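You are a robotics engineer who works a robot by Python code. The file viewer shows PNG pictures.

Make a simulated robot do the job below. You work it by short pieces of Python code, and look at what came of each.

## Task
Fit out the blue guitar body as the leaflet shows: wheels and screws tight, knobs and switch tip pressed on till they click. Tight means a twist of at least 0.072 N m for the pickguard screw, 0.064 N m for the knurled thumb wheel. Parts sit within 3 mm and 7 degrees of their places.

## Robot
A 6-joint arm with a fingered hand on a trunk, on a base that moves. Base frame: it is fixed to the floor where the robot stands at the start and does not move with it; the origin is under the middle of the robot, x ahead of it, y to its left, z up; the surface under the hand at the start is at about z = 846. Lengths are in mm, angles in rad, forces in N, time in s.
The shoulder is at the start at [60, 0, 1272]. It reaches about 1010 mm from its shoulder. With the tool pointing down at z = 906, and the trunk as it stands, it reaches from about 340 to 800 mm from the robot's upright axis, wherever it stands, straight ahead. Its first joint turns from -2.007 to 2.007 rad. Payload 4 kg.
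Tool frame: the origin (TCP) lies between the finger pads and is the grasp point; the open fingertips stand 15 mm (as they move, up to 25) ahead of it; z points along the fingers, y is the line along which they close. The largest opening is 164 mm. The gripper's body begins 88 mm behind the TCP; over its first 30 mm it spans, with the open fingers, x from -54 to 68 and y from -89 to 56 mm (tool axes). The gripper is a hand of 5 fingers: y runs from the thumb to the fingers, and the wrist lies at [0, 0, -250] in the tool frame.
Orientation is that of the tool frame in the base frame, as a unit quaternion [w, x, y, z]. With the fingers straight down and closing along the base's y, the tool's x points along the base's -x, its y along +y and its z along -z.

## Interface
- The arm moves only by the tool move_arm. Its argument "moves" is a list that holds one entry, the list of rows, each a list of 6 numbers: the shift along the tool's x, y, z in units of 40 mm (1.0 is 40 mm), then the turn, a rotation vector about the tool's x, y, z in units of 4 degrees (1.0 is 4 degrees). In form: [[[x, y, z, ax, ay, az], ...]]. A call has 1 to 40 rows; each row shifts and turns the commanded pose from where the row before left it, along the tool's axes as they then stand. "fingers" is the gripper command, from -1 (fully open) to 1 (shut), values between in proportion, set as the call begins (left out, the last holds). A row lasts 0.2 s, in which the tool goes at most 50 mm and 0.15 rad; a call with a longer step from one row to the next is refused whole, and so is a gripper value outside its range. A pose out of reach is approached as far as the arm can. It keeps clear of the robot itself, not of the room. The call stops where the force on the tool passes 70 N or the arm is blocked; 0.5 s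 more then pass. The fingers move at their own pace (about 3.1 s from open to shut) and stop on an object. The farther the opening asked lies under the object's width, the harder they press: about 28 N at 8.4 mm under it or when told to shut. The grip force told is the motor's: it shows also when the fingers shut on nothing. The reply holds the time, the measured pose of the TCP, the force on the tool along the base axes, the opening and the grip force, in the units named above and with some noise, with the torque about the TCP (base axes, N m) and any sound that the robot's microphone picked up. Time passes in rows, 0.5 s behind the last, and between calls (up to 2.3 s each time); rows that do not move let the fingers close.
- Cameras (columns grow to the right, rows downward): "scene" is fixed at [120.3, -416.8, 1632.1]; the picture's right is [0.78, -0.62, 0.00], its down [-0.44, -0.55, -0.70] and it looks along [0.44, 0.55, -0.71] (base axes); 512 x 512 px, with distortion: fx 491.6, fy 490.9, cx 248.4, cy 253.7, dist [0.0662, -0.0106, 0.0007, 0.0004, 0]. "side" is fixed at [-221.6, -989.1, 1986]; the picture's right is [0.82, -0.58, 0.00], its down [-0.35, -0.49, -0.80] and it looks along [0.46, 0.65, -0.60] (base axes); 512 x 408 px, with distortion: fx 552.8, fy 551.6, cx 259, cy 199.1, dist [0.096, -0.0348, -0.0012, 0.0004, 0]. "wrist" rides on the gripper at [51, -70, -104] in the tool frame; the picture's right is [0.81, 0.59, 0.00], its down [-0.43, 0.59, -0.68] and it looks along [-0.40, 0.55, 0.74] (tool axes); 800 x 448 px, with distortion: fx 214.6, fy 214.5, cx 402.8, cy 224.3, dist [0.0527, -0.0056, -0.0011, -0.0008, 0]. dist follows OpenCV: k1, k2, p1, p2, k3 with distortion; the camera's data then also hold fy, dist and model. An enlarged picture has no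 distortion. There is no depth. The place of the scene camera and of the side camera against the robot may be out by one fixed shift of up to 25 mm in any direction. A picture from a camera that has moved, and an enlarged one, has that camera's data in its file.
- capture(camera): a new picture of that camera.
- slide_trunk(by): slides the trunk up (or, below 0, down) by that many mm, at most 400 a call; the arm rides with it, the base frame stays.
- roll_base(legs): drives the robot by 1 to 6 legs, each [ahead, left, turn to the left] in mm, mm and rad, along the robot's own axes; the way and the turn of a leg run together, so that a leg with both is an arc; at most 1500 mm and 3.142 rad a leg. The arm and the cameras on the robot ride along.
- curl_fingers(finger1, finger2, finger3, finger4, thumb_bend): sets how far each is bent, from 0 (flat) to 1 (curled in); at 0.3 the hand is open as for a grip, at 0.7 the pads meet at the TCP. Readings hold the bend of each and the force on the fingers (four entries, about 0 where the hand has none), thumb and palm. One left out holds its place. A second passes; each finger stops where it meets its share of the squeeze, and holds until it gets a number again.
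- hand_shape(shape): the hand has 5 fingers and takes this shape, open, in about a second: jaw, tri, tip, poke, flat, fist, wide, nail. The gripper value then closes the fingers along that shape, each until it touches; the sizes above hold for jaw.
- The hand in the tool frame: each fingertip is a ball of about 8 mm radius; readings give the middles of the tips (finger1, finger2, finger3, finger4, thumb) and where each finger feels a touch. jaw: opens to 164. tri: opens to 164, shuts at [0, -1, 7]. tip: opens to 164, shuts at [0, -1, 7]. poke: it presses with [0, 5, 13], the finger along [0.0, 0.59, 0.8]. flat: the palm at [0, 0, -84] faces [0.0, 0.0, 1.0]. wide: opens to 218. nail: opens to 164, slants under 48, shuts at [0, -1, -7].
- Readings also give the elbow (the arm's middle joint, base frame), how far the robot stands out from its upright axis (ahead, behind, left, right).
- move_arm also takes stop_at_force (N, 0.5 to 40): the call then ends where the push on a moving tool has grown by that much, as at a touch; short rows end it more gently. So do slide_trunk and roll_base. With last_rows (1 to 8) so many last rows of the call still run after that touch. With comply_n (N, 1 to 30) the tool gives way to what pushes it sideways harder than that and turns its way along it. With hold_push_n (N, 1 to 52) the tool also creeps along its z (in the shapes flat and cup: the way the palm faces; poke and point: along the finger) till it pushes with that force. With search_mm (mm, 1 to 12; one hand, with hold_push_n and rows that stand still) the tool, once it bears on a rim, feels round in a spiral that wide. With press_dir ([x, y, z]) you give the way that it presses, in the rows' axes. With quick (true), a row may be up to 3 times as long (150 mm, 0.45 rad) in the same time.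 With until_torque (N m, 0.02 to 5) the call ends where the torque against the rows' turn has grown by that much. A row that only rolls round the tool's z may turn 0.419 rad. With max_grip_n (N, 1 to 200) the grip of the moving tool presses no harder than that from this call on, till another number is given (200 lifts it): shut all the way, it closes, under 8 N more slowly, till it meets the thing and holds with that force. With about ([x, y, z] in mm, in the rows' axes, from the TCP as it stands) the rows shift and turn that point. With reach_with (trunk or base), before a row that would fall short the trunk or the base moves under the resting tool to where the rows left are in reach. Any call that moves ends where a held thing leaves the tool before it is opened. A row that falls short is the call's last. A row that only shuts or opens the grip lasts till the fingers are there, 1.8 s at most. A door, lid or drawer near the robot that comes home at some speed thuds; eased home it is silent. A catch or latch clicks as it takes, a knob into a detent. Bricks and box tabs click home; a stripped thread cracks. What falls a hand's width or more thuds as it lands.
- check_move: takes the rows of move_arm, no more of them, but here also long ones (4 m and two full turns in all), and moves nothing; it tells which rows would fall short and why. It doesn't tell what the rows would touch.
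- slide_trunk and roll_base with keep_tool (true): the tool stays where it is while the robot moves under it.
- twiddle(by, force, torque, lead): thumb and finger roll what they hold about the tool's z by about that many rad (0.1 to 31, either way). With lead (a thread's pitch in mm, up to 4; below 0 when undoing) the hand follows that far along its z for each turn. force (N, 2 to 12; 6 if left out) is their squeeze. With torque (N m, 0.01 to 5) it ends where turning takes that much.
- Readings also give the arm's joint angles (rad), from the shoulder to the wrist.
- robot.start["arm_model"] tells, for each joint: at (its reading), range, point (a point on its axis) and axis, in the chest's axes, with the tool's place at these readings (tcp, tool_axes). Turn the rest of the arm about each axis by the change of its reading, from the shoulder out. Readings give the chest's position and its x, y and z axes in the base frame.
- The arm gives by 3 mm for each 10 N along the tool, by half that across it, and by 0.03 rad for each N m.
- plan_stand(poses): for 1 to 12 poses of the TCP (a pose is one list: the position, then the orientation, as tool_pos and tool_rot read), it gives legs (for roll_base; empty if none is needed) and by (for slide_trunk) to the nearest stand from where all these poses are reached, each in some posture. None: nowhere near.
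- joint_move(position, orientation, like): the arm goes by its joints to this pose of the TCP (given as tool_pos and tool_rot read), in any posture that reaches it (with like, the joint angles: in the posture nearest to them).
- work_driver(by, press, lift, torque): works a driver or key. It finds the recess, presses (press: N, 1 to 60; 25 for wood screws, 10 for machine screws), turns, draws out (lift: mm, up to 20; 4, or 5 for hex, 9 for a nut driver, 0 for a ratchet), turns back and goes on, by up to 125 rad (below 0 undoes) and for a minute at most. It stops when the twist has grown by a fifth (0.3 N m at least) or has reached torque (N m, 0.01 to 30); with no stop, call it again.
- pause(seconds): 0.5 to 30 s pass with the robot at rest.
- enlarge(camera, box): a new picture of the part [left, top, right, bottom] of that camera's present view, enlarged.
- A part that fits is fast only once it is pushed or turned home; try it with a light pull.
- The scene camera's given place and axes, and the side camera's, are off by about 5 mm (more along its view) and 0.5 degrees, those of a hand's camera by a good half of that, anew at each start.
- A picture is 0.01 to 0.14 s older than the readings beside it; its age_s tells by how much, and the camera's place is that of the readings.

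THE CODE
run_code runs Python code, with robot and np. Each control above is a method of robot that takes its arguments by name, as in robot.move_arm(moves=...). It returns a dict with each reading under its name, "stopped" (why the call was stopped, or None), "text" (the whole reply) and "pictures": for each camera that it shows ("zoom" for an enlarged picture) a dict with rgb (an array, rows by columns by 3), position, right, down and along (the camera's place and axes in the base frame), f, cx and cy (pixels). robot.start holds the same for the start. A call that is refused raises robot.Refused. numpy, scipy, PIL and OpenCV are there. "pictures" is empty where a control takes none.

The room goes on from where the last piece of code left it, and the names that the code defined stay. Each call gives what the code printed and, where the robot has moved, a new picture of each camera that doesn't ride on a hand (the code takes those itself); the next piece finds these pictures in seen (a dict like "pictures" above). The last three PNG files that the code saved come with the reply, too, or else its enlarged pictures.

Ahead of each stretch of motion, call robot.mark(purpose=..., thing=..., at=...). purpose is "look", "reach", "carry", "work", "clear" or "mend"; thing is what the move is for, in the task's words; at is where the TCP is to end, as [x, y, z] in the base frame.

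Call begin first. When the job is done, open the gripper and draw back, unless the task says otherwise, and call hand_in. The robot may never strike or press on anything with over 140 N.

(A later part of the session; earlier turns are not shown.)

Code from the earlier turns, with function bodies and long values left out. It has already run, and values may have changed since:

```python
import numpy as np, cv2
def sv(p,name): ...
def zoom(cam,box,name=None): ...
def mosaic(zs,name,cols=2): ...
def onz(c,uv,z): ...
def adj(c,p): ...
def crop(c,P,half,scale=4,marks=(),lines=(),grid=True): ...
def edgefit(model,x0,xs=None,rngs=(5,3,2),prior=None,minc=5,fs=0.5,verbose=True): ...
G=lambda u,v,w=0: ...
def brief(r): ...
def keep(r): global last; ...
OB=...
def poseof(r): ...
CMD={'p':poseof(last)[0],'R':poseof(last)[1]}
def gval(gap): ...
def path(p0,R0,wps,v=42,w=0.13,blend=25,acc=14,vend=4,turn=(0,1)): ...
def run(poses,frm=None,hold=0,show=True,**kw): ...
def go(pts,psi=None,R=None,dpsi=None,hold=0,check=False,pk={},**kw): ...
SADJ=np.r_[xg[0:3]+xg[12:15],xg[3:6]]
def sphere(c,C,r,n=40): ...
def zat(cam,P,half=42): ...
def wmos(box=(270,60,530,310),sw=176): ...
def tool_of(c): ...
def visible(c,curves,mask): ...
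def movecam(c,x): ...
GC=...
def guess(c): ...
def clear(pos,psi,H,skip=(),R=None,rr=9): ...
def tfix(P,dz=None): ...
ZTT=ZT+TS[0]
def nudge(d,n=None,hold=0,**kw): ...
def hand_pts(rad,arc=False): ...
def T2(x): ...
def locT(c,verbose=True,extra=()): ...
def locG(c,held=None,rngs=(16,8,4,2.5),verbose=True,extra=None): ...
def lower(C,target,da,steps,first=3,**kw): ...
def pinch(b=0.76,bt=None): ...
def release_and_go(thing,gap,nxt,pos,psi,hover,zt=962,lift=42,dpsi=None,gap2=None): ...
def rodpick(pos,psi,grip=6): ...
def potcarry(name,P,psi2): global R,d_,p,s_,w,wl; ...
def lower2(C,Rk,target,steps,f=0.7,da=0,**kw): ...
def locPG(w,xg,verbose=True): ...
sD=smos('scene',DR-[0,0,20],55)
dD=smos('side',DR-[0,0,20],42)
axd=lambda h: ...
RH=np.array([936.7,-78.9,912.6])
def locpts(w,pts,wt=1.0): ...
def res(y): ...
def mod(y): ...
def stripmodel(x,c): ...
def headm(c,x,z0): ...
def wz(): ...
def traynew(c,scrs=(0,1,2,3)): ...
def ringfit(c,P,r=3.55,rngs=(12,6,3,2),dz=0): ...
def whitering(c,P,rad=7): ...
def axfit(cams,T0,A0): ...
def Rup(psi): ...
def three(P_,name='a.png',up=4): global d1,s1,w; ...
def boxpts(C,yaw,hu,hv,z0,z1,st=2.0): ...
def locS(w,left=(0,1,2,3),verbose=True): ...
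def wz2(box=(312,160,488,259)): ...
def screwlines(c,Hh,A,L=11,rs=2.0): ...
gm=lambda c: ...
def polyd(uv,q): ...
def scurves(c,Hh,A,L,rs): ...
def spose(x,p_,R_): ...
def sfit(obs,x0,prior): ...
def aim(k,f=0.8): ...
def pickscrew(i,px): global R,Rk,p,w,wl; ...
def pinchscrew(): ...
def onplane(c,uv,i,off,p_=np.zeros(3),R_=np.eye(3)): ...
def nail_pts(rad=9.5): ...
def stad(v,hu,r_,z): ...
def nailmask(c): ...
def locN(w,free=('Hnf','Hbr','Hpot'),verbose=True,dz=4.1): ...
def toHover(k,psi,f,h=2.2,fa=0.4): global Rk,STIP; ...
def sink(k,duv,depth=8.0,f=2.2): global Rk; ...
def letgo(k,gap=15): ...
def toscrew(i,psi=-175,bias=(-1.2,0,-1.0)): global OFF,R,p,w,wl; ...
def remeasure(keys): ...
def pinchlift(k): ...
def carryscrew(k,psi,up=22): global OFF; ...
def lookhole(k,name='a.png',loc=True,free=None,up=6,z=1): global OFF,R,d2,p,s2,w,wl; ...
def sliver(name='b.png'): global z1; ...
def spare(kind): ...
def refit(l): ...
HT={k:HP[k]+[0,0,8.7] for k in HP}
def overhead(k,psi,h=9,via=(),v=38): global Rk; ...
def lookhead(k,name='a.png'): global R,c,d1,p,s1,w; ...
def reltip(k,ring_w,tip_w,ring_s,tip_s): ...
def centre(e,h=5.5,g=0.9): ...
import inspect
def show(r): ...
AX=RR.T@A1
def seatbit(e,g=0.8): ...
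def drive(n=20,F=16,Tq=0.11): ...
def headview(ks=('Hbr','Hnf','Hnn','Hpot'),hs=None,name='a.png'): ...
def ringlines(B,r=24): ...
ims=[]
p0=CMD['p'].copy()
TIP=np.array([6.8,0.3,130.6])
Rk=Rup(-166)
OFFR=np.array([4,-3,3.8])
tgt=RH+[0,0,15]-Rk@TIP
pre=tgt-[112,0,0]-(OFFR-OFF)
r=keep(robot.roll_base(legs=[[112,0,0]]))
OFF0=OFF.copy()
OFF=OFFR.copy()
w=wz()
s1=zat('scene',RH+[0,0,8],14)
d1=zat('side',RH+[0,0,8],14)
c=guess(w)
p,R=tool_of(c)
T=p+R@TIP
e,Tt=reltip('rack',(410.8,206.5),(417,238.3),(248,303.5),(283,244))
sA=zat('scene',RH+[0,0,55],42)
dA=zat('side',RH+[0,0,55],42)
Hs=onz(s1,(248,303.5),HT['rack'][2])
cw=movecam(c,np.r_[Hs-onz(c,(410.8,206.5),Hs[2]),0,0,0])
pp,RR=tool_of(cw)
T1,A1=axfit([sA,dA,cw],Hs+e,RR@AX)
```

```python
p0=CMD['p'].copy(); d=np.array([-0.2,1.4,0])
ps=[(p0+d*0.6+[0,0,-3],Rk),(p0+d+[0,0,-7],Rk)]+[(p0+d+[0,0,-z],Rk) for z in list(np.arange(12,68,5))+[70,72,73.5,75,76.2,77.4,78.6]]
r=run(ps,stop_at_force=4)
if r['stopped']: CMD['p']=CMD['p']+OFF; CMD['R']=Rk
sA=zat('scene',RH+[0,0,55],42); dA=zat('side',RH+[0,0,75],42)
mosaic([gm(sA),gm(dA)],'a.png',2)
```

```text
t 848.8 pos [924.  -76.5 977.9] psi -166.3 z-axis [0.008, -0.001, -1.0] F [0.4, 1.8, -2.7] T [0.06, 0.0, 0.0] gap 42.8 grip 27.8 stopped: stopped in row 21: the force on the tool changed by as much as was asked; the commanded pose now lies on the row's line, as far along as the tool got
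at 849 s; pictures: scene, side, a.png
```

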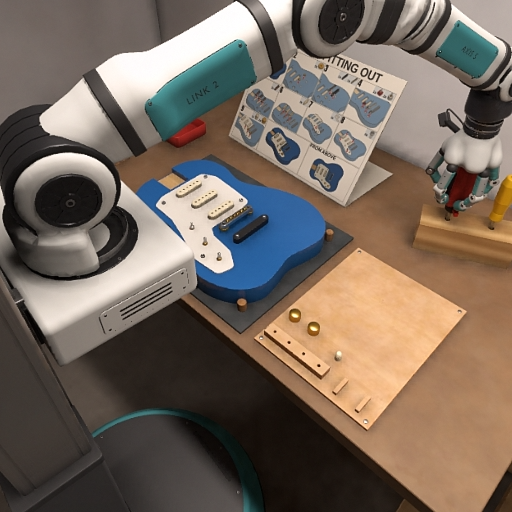

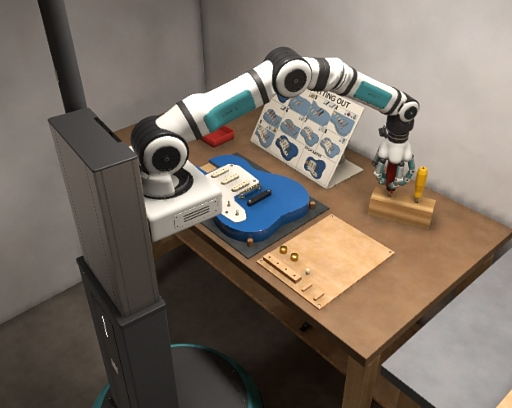

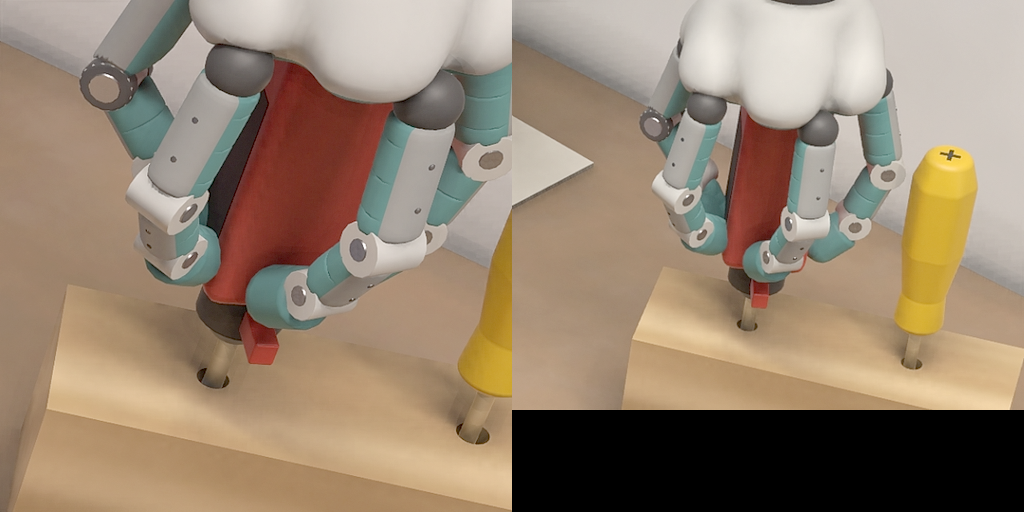

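```python
robot.mark(purpose='clear',thing='electric screwdriver',at=[924,-76.5,1096])
r=run([],hold=1,fingers=gval(61)); print(r['fingertips'],r['finger forces'])
sA=zat('scene',RH+[0,0,55],42); dA=zat('side',RH+[0,0,75],42)
B=RH+[0,0,30]
mosaic([gm(sA),gm(dA)],'a.png',2)
```

```text
t 850.3 pos [924.8 -76.5 977.9] psi -166.2 z-axis [0.011, -0.005, -1.0] F [-0.6, 0.2, 0.6] T [0.01, -0.02, 0.04] gap 63.0 grip 0.1 stopped: None
[[36.9, -12.0, 6.1], [23.2, 32.1, 5.2], [-23.5, 31.0, 5.5], [-36.1, -12.1, 7.0], [-1.0, -37.5, 6.1]] [0.0, 0.1, 0.1, 0.0, 0.0, 1.8]
at 850 s; pictures: scene, side, a.png
```

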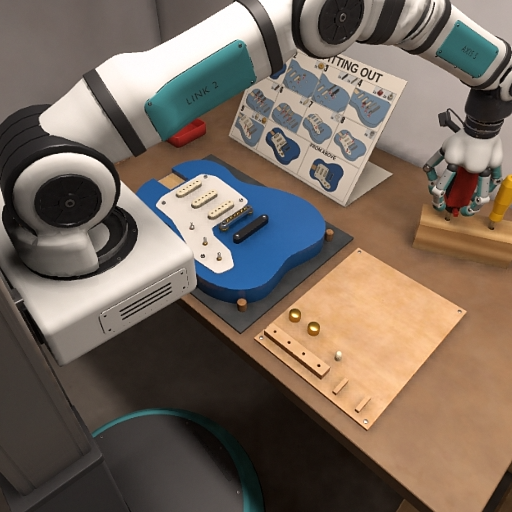

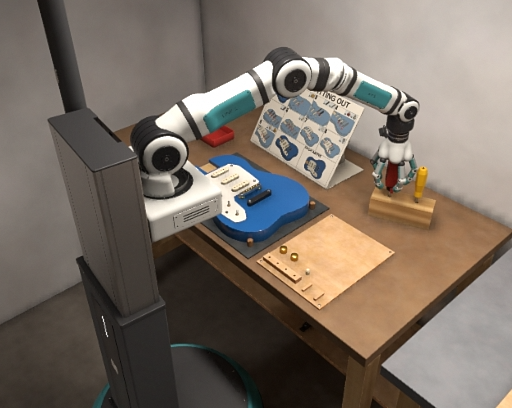

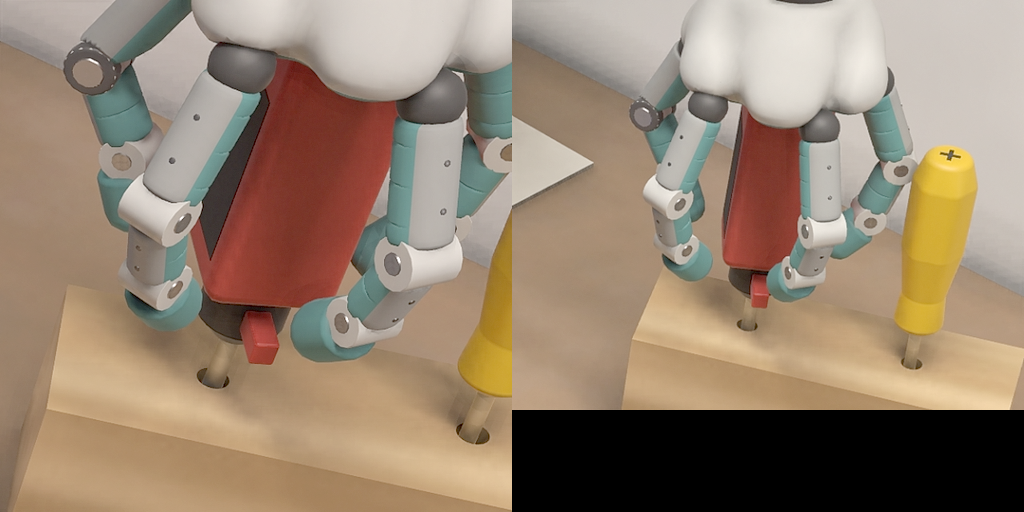

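```python
p0=CMD['p'].copy()
r=go([p0+[1,0.5,20],p0+[2.5,1,118]],R=Rk,pk=dict(v=30,acc=8,blend=10))
r=keep(robot.roll_base(legs=[[-112,0,0]])); brief(r); print(r['robot x, y, heading'])
OFF=OFF0.copy(); CMD['p']=poseof(last)[0]+OFF; CMD['R']=Rk
sA=zat('scene',RH+[0,0,85],50); dA=zat('side',RH+[0,0,75],42)
mosaic([gm(sA),gm(dA),gm(sD),gm(dD)],'a.png',2)
```

```text
t 852.3 pos [ 926.9  -75.1 1095.4] psi -166.1 z-axis [0.01, -0.003, -1.0] F [-0.3, -0.5, 0.1] T [0.02, 0.0, -0.02] gap 62.6 grip 0.0 stopped: None
t 853.9 pos [ 812.6  -76.1 1096.1] psi -166.1 z-axis [0.01, -0.003, -1.0] F [0.1, 0.2, 0.6] T [0.0, 0.01, 0.03] gap 62.6 grip 0.1 stopped: None
[61.2, 70.7, -0.003]
at 854 s; pictures: scene, side, a.png
```

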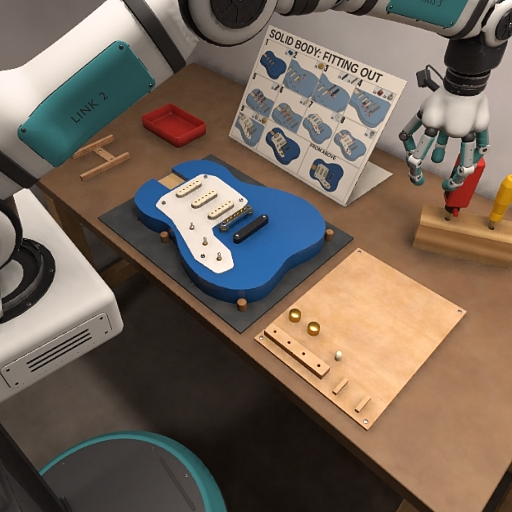

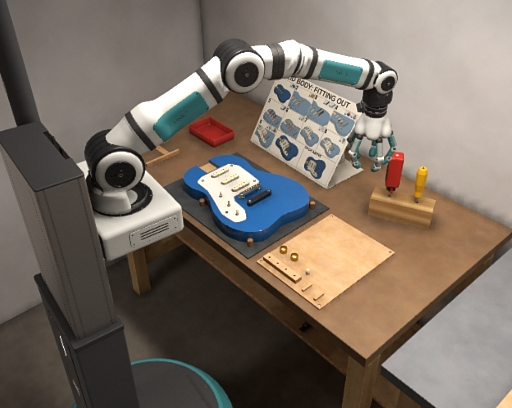

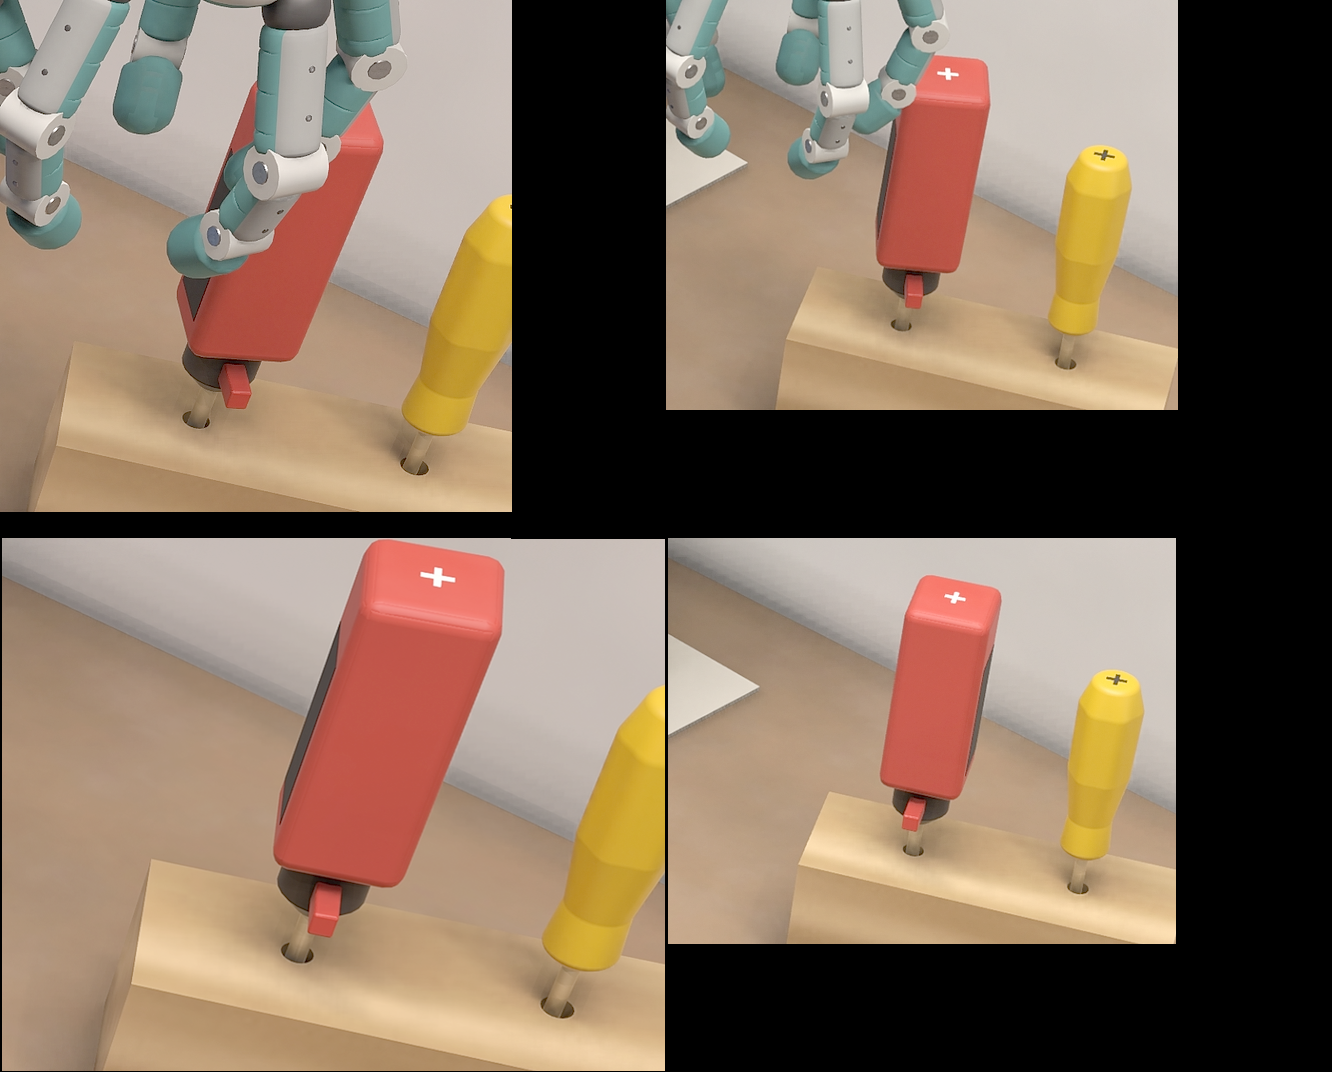

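```python
L9=zoom('scene',[258,118,308,168]); LA=zoom('scene',[302,148,352,198])
mosaic([cv2.resize(gm(adj(L9,SADJ))['rgb'],None,fx=1.7,fy=1.7,interpolation=cv2.INTER_CUBIC),cv2.resize(gm(adj(LA,SADJ))['rgb'],None,fx=1.7,fy=1.7,interpolation=cv2.INTER_CUBIC)],'a.png',2)
K1=np.array([545,-37,ZTT]); K2=np.array([551,-81,ZTT]); KT=np.array([544,-151,ZTT])
ims=[];im2=[]
for P in (K1,K2,KT):
    a=zat('scene',P+[0,0,9],14); b=zat('side',P+[0,0,9],14); ims.append(crop(gm(a),P+[0,0,9],140,2.2)); im2.append(crop(gm(b),P+[0,0,9],100,3.08))
mosaic(ims+im2,'b.png',3)
ims=[];im2=[]
for k in ('sw','P1','P2'):
    P=G(*GC[k],0); a=zat('scene',P+[0,0,10],14); b=zat('side',P+[0,0,10],14); ims.append(crop(gm(a),P+[0,0,10],100,3,marks=[P+[0,0,2.5],P+[0,0,20]])); im2.append(crop(gm(b),P+[0,0,10],75,4,marks=[P+[0,0,2.5],P+[0,0,20]])); print(k,P)
mosaic(ims+im2,'c.png',3)
```

```text
sw [511.5  254.67 893.77]
P1 [506.25 198.47 893.77]
P2 [502.6  144.63 893.77]
at 854 s; pictures: a.png, b.png, c.png
```

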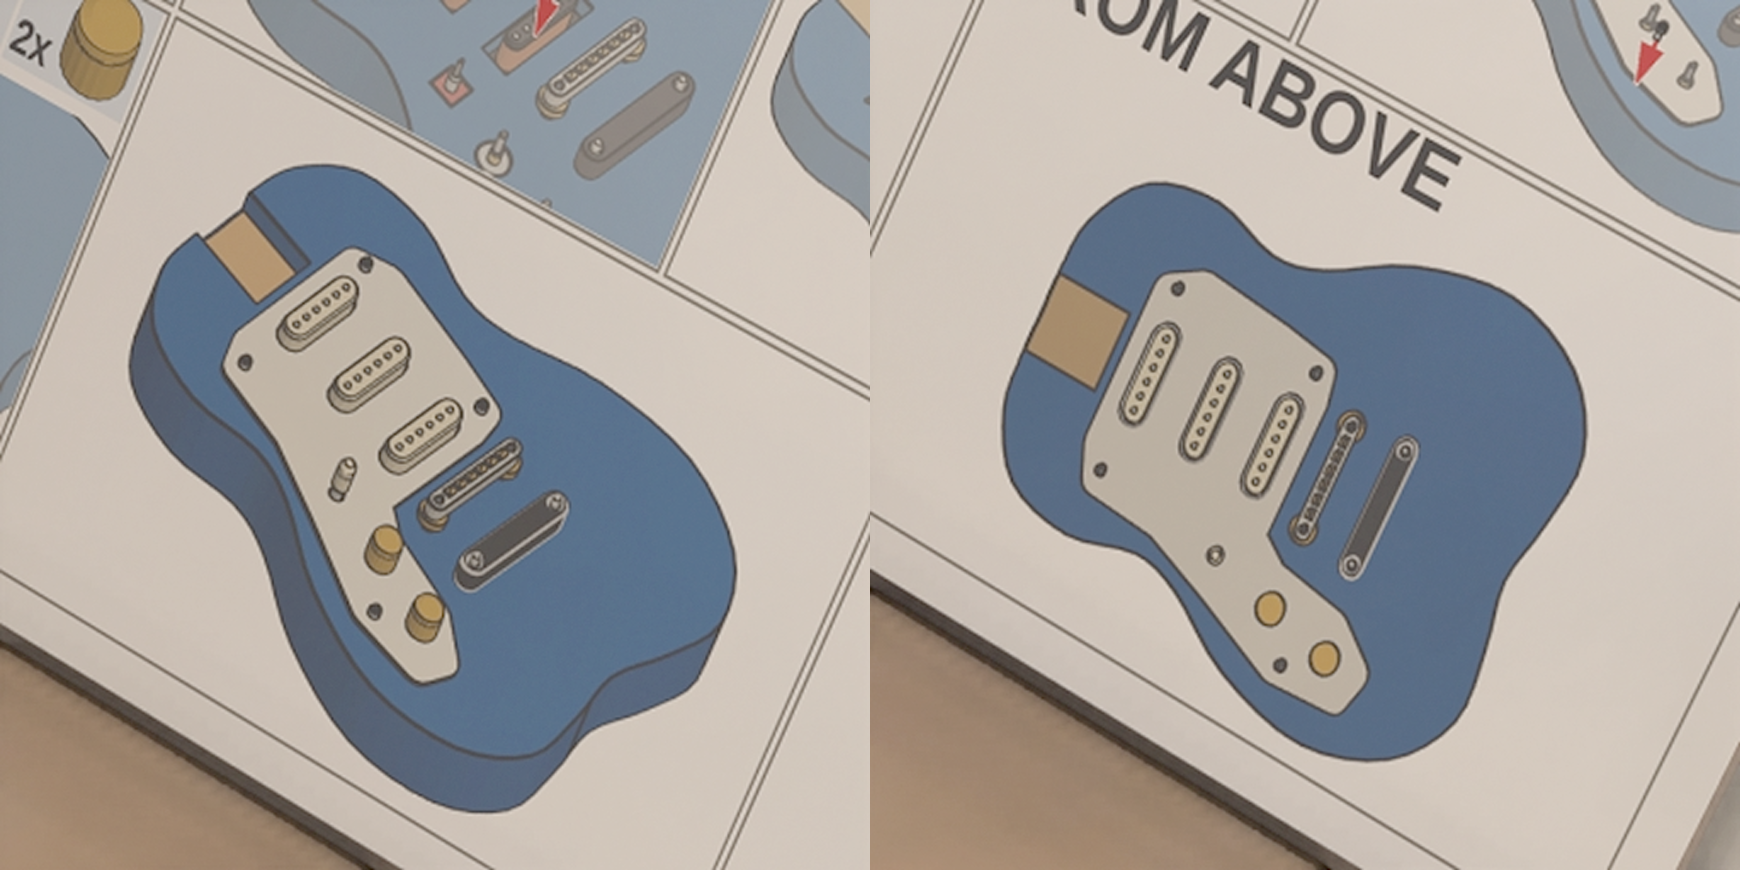

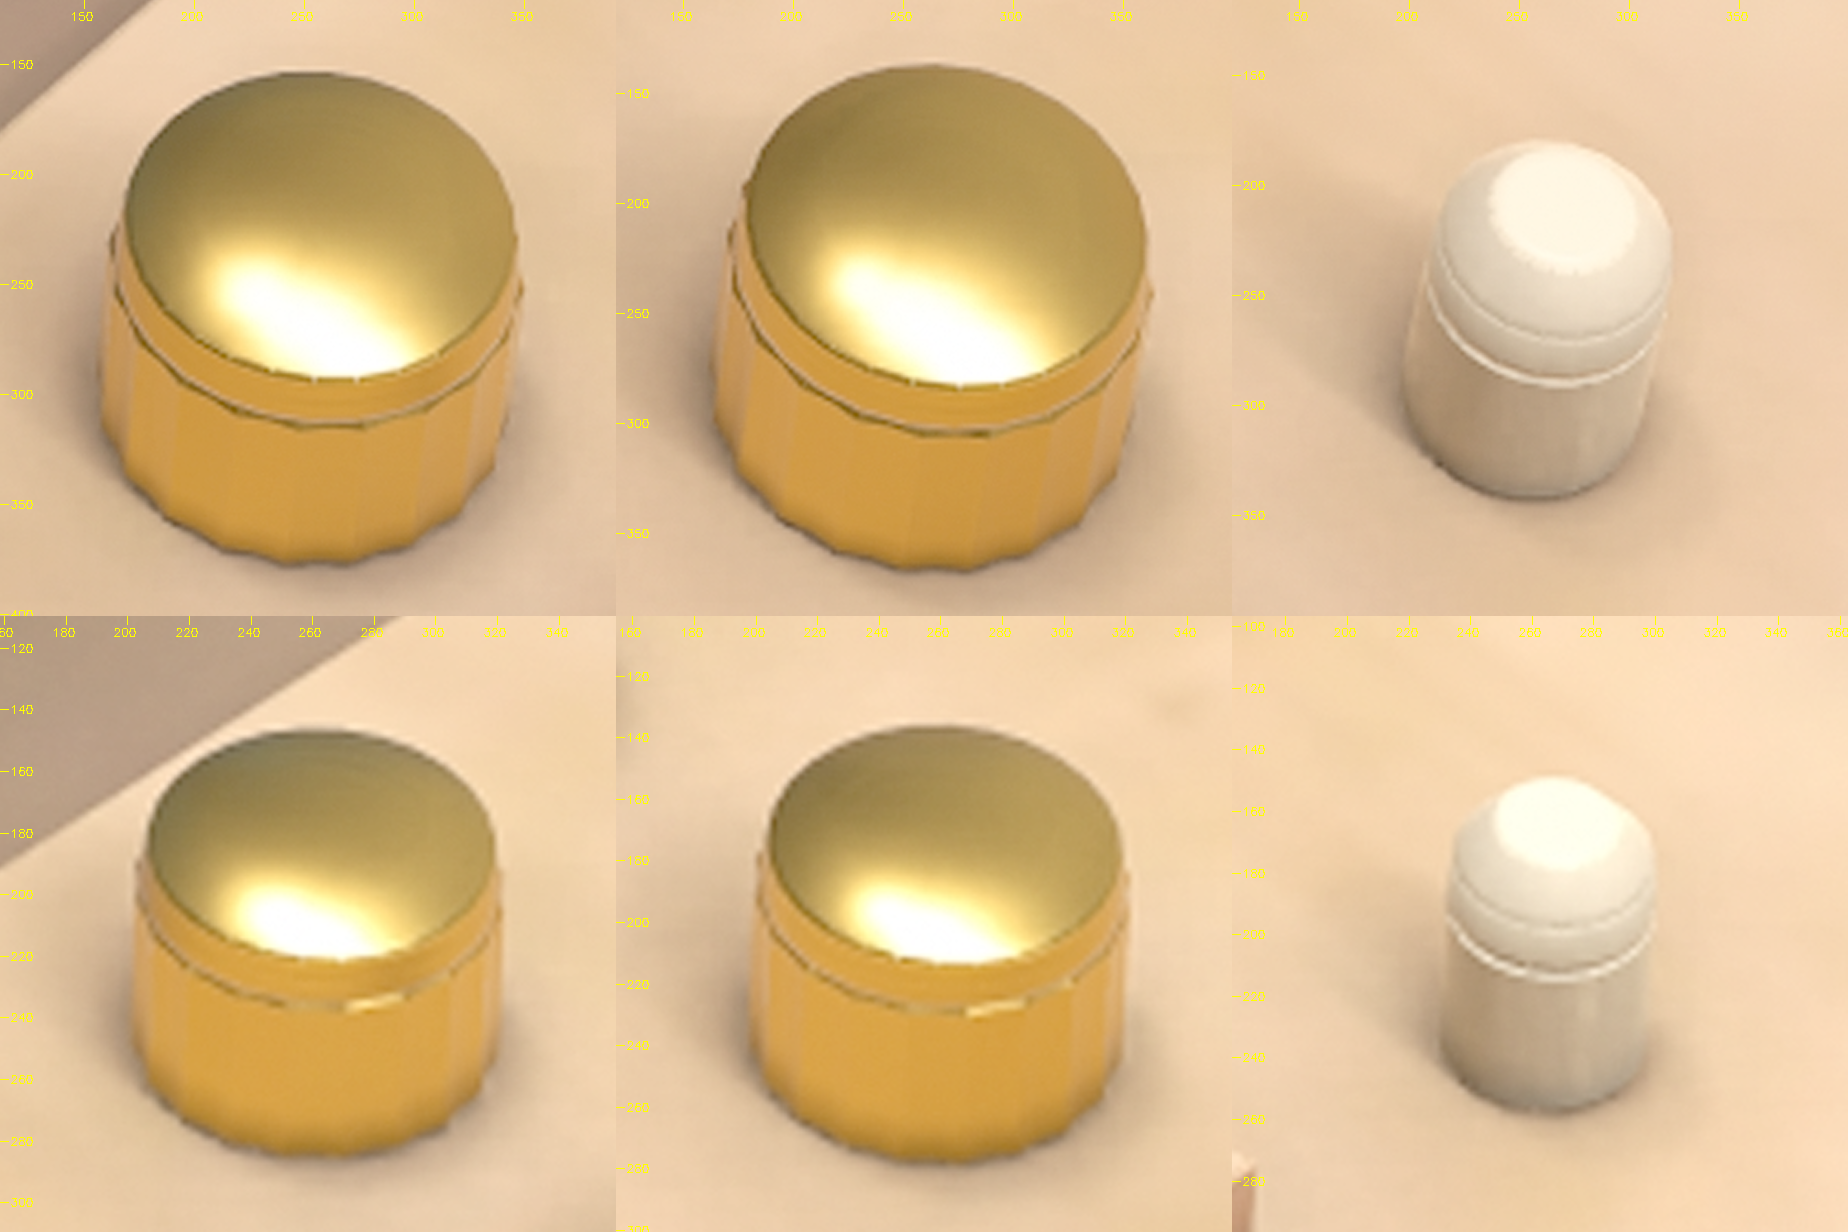

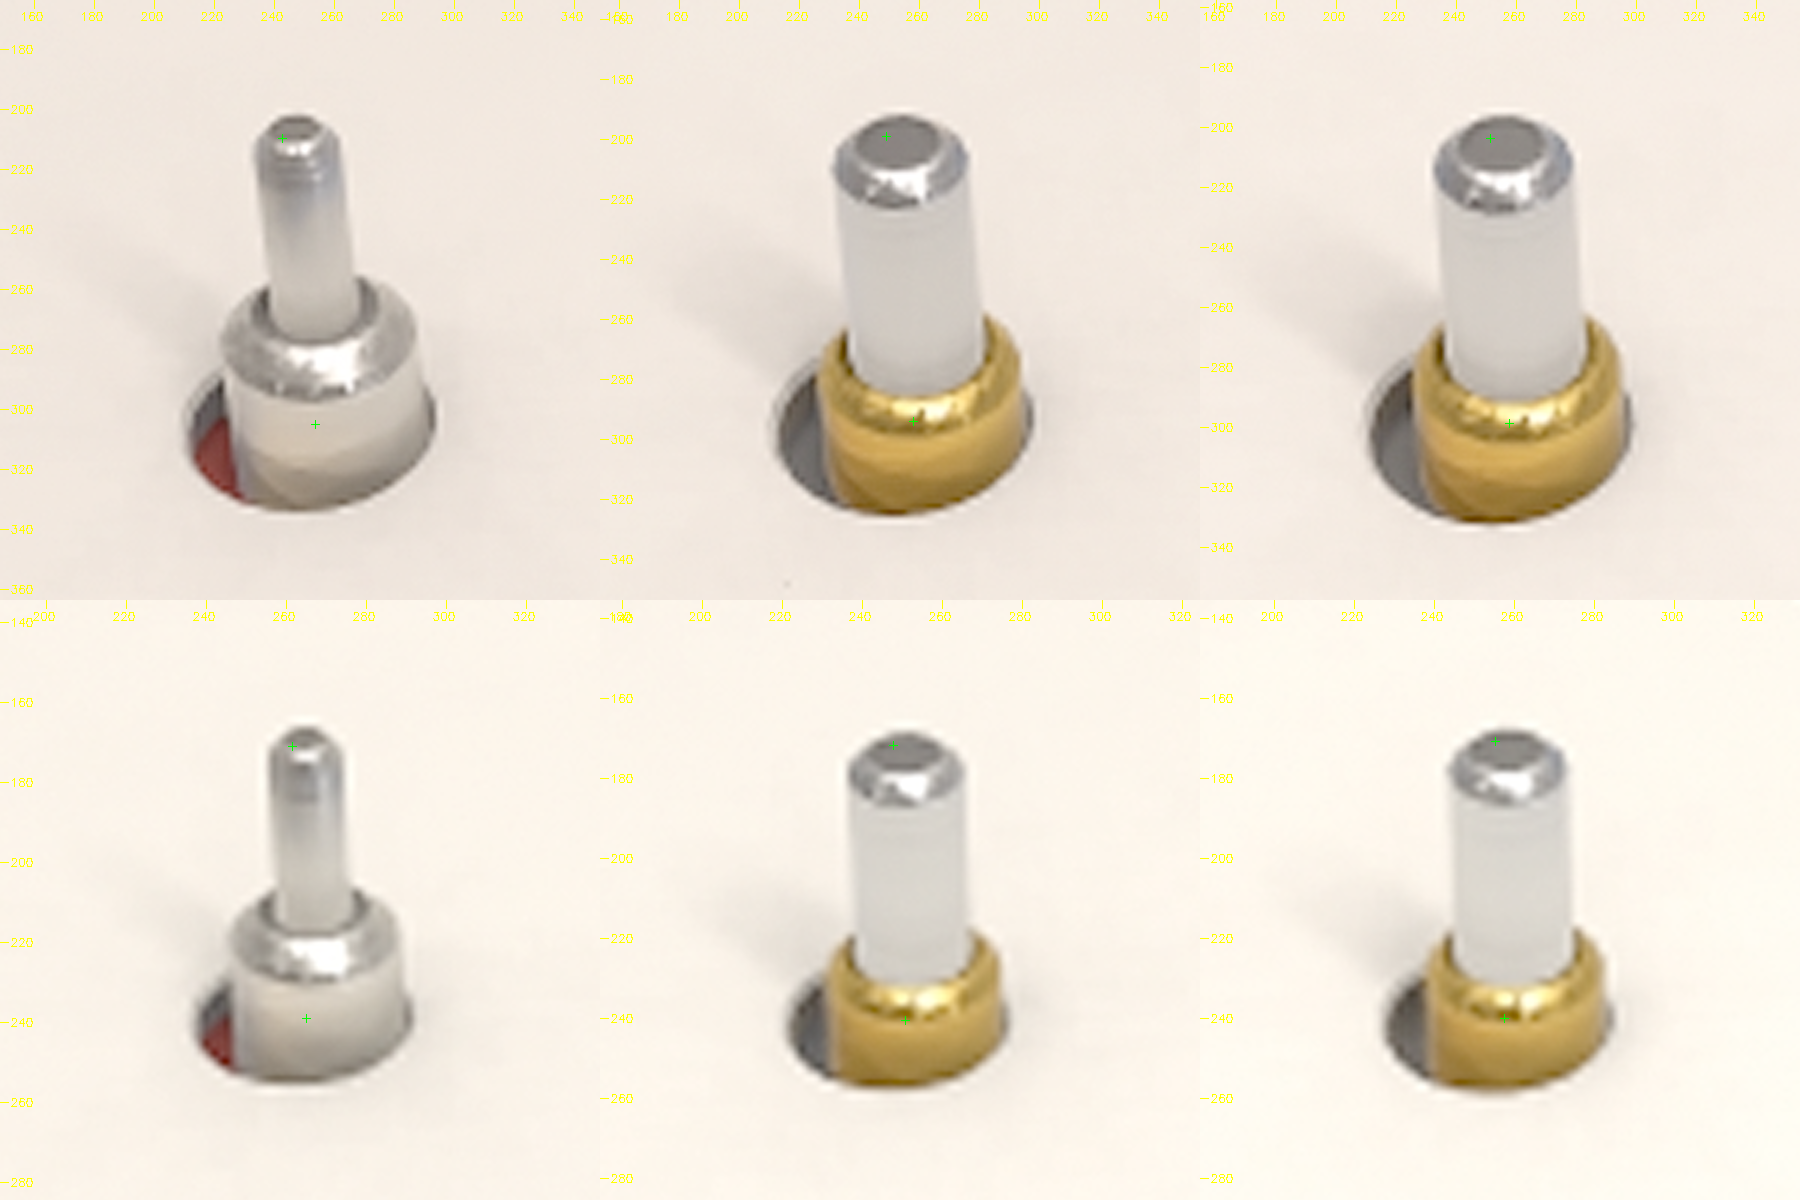

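```python
L9=zoom('scene',[226,104,276,154]); sv(cv2.resize(gm(adj(L9,SADJ))['rgb'],None,fx=1.7,fy=1.7,interpolation=cv2.INTER_CUBIC),'a.png')
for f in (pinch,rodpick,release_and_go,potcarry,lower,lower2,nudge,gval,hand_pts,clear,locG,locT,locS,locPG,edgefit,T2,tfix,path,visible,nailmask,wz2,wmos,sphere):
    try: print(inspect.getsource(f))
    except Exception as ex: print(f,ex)
print(list(OB))
```

```text
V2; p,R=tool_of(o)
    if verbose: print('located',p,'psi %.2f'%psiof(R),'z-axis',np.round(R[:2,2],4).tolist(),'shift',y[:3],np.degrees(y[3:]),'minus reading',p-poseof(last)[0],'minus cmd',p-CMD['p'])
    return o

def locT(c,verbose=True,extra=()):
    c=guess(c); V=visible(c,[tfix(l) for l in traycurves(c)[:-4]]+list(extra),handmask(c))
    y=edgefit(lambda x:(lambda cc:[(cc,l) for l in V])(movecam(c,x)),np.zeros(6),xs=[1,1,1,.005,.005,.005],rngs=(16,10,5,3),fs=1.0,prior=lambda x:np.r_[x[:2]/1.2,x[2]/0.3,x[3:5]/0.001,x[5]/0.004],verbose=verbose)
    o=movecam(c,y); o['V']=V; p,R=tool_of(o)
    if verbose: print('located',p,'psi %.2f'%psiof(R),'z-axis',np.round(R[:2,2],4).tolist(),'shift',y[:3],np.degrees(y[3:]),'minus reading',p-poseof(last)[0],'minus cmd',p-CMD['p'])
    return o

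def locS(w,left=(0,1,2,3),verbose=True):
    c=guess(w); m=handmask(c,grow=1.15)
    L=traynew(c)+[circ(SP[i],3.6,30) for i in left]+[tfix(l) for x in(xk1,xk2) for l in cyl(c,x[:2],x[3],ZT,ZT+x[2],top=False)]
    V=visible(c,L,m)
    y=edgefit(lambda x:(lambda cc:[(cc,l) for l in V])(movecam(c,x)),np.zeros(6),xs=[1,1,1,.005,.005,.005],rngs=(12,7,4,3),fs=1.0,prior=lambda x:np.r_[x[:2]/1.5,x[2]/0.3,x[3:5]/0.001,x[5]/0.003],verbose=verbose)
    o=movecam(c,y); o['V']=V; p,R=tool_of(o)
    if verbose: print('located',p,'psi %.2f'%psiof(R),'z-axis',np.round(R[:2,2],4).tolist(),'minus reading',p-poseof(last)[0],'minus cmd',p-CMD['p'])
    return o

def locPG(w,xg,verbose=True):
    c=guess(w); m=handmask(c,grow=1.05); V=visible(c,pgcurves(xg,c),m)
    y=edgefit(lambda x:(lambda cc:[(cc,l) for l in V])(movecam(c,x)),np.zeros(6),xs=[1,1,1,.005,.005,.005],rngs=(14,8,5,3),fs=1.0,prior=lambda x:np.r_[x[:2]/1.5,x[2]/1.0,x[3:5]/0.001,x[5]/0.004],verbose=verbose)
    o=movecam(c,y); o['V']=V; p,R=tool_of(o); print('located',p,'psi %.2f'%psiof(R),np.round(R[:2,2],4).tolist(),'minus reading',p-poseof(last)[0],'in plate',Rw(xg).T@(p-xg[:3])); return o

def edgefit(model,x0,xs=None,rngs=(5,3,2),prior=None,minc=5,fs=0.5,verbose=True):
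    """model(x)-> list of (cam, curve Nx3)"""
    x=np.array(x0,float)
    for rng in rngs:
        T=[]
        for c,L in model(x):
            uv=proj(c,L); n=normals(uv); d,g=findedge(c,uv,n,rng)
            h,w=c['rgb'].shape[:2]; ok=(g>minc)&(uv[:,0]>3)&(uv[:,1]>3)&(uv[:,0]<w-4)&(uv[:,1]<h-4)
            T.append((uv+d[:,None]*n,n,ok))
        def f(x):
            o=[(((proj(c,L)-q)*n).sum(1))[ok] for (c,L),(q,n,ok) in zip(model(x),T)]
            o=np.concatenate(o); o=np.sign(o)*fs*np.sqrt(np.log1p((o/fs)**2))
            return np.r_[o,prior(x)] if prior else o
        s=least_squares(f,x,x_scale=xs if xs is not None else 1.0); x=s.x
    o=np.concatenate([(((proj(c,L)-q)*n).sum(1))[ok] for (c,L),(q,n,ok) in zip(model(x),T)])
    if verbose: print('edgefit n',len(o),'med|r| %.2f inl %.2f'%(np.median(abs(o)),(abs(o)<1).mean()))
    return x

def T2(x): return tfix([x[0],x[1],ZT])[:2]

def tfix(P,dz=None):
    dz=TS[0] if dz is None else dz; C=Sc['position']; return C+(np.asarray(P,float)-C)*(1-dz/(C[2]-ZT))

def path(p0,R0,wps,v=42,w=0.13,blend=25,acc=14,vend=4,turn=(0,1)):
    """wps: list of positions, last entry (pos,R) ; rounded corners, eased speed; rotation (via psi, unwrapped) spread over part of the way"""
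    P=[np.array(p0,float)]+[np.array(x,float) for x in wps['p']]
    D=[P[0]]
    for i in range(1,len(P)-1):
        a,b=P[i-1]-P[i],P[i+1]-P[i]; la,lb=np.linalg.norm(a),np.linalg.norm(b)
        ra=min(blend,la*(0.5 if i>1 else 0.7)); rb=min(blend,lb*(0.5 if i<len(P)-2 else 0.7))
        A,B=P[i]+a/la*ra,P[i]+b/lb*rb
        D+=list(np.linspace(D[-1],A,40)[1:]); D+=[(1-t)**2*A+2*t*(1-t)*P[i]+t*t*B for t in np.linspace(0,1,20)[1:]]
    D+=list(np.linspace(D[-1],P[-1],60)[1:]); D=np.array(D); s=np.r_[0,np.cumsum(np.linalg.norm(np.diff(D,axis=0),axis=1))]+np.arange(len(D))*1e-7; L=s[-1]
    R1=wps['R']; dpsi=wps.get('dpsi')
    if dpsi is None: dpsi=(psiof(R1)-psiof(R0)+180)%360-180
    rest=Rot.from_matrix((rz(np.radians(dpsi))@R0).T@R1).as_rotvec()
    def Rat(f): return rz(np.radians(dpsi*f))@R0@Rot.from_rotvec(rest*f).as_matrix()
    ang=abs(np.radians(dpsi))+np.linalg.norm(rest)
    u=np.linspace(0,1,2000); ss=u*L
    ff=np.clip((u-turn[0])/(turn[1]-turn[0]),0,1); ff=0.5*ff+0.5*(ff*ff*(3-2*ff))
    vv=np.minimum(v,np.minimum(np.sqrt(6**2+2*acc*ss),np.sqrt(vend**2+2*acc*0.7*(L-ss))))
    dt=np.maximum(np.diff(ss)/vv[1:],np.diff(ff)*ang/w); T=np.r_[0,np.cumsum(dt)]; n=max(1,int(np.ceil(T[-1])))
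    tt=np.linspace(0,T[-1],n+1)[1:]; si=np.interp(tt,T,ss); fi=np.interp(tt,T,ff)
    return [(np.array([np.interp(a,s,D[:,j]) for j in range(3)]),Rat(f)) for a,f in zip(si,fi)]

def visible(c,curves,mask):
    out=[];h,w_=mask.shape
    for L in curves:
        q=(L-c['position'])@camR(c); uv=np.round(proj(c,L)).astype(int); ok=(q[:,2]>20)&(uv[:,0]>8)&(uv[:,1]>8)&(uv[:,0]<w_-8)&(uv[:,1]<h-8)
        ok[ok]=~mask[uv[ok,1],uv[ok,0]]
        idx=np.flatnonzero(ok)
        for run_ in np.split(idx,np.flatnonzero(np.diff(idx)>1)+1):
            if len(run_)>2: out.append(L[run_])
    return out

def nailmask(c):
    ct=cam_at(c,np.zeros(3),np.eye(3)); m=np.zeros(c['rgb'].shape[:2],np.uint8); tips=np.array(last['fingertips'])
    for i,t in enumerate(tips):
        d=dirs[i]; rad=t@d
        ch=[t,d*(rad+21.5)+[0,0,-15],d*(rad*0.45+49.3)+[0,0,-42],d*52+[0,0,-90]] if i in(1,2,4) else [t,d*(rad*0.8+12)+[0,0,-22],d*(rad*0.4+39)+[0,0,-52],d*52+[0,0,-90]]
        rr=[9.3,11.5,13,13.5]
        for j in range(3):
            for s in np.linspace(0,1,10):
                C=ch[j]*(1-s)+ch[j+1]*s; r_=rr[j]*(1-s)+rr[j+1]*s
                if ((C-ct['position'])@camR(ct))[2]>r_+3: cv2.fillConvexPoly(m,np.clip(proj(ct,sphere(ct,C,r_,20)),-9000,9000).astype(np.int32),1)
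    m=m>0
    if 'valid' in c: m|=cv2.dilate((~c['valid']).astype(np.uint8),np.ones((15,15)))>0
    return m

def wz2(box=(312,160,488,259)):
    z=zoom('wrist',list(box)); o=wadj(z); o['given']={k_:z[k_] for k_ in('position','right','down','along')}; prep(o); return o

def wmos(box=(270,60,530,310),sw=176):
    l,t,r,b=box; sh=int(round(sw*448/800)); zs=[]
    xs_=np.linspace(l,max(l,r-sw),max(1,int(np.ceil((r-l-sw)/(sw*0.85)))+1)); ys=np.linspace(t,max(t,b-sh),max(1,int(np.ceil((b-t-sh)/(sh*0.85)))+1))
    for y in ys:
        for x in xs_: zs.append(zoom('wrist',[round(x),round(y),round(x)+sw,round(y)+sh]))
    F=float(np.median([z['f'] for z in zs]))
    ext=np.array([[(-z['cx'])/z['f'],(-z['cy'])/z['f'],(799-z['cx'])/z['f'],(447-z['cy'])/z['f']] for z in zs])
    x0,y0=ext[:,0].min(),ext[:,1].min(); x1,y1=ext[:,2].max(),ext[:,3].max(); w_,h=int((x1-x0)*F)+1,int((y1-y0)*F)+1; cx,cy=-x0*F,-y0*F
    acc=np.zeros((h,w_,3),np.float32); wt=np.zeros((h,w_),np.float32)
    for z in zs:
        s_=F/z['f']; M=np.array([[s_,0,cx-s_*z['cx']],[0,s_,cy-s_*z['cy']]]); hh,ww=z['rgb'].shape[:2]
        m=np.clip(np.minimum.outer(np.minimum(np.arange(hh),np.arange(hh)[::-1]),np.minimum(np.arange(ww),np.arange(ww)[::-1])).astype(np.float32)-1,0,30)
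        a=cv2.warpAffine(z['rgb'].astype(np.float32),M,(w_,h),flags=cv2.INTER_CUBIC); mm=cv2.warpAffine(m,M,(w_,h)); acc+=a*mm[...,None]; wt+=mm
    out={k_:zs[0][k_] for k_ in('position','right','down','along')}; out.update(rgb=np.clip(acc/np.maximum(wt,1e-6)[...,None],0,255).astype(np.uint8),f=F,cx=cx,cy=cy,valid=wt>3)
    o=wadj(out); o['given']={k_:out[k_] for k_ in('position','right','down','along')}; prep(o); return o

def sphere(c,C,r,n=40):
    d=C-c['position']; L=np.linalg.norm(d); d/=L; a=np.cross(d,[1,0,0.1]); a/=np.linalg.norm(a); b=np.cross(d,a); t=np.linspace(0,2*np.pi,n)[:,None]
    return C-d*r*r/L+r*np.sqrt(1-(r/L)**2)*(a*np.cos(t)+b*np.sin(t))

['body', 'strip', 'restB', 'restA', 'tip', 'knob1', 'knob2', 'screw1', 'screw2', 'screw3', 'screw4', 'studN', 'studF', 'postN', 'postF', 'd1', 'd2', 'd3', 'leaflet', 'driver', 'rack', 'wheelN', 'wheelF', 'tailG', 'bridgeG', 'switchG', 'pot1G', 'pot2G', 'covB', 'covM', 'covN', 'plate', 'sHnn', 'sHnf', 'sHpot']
at 854 s; pictures: a.png
```

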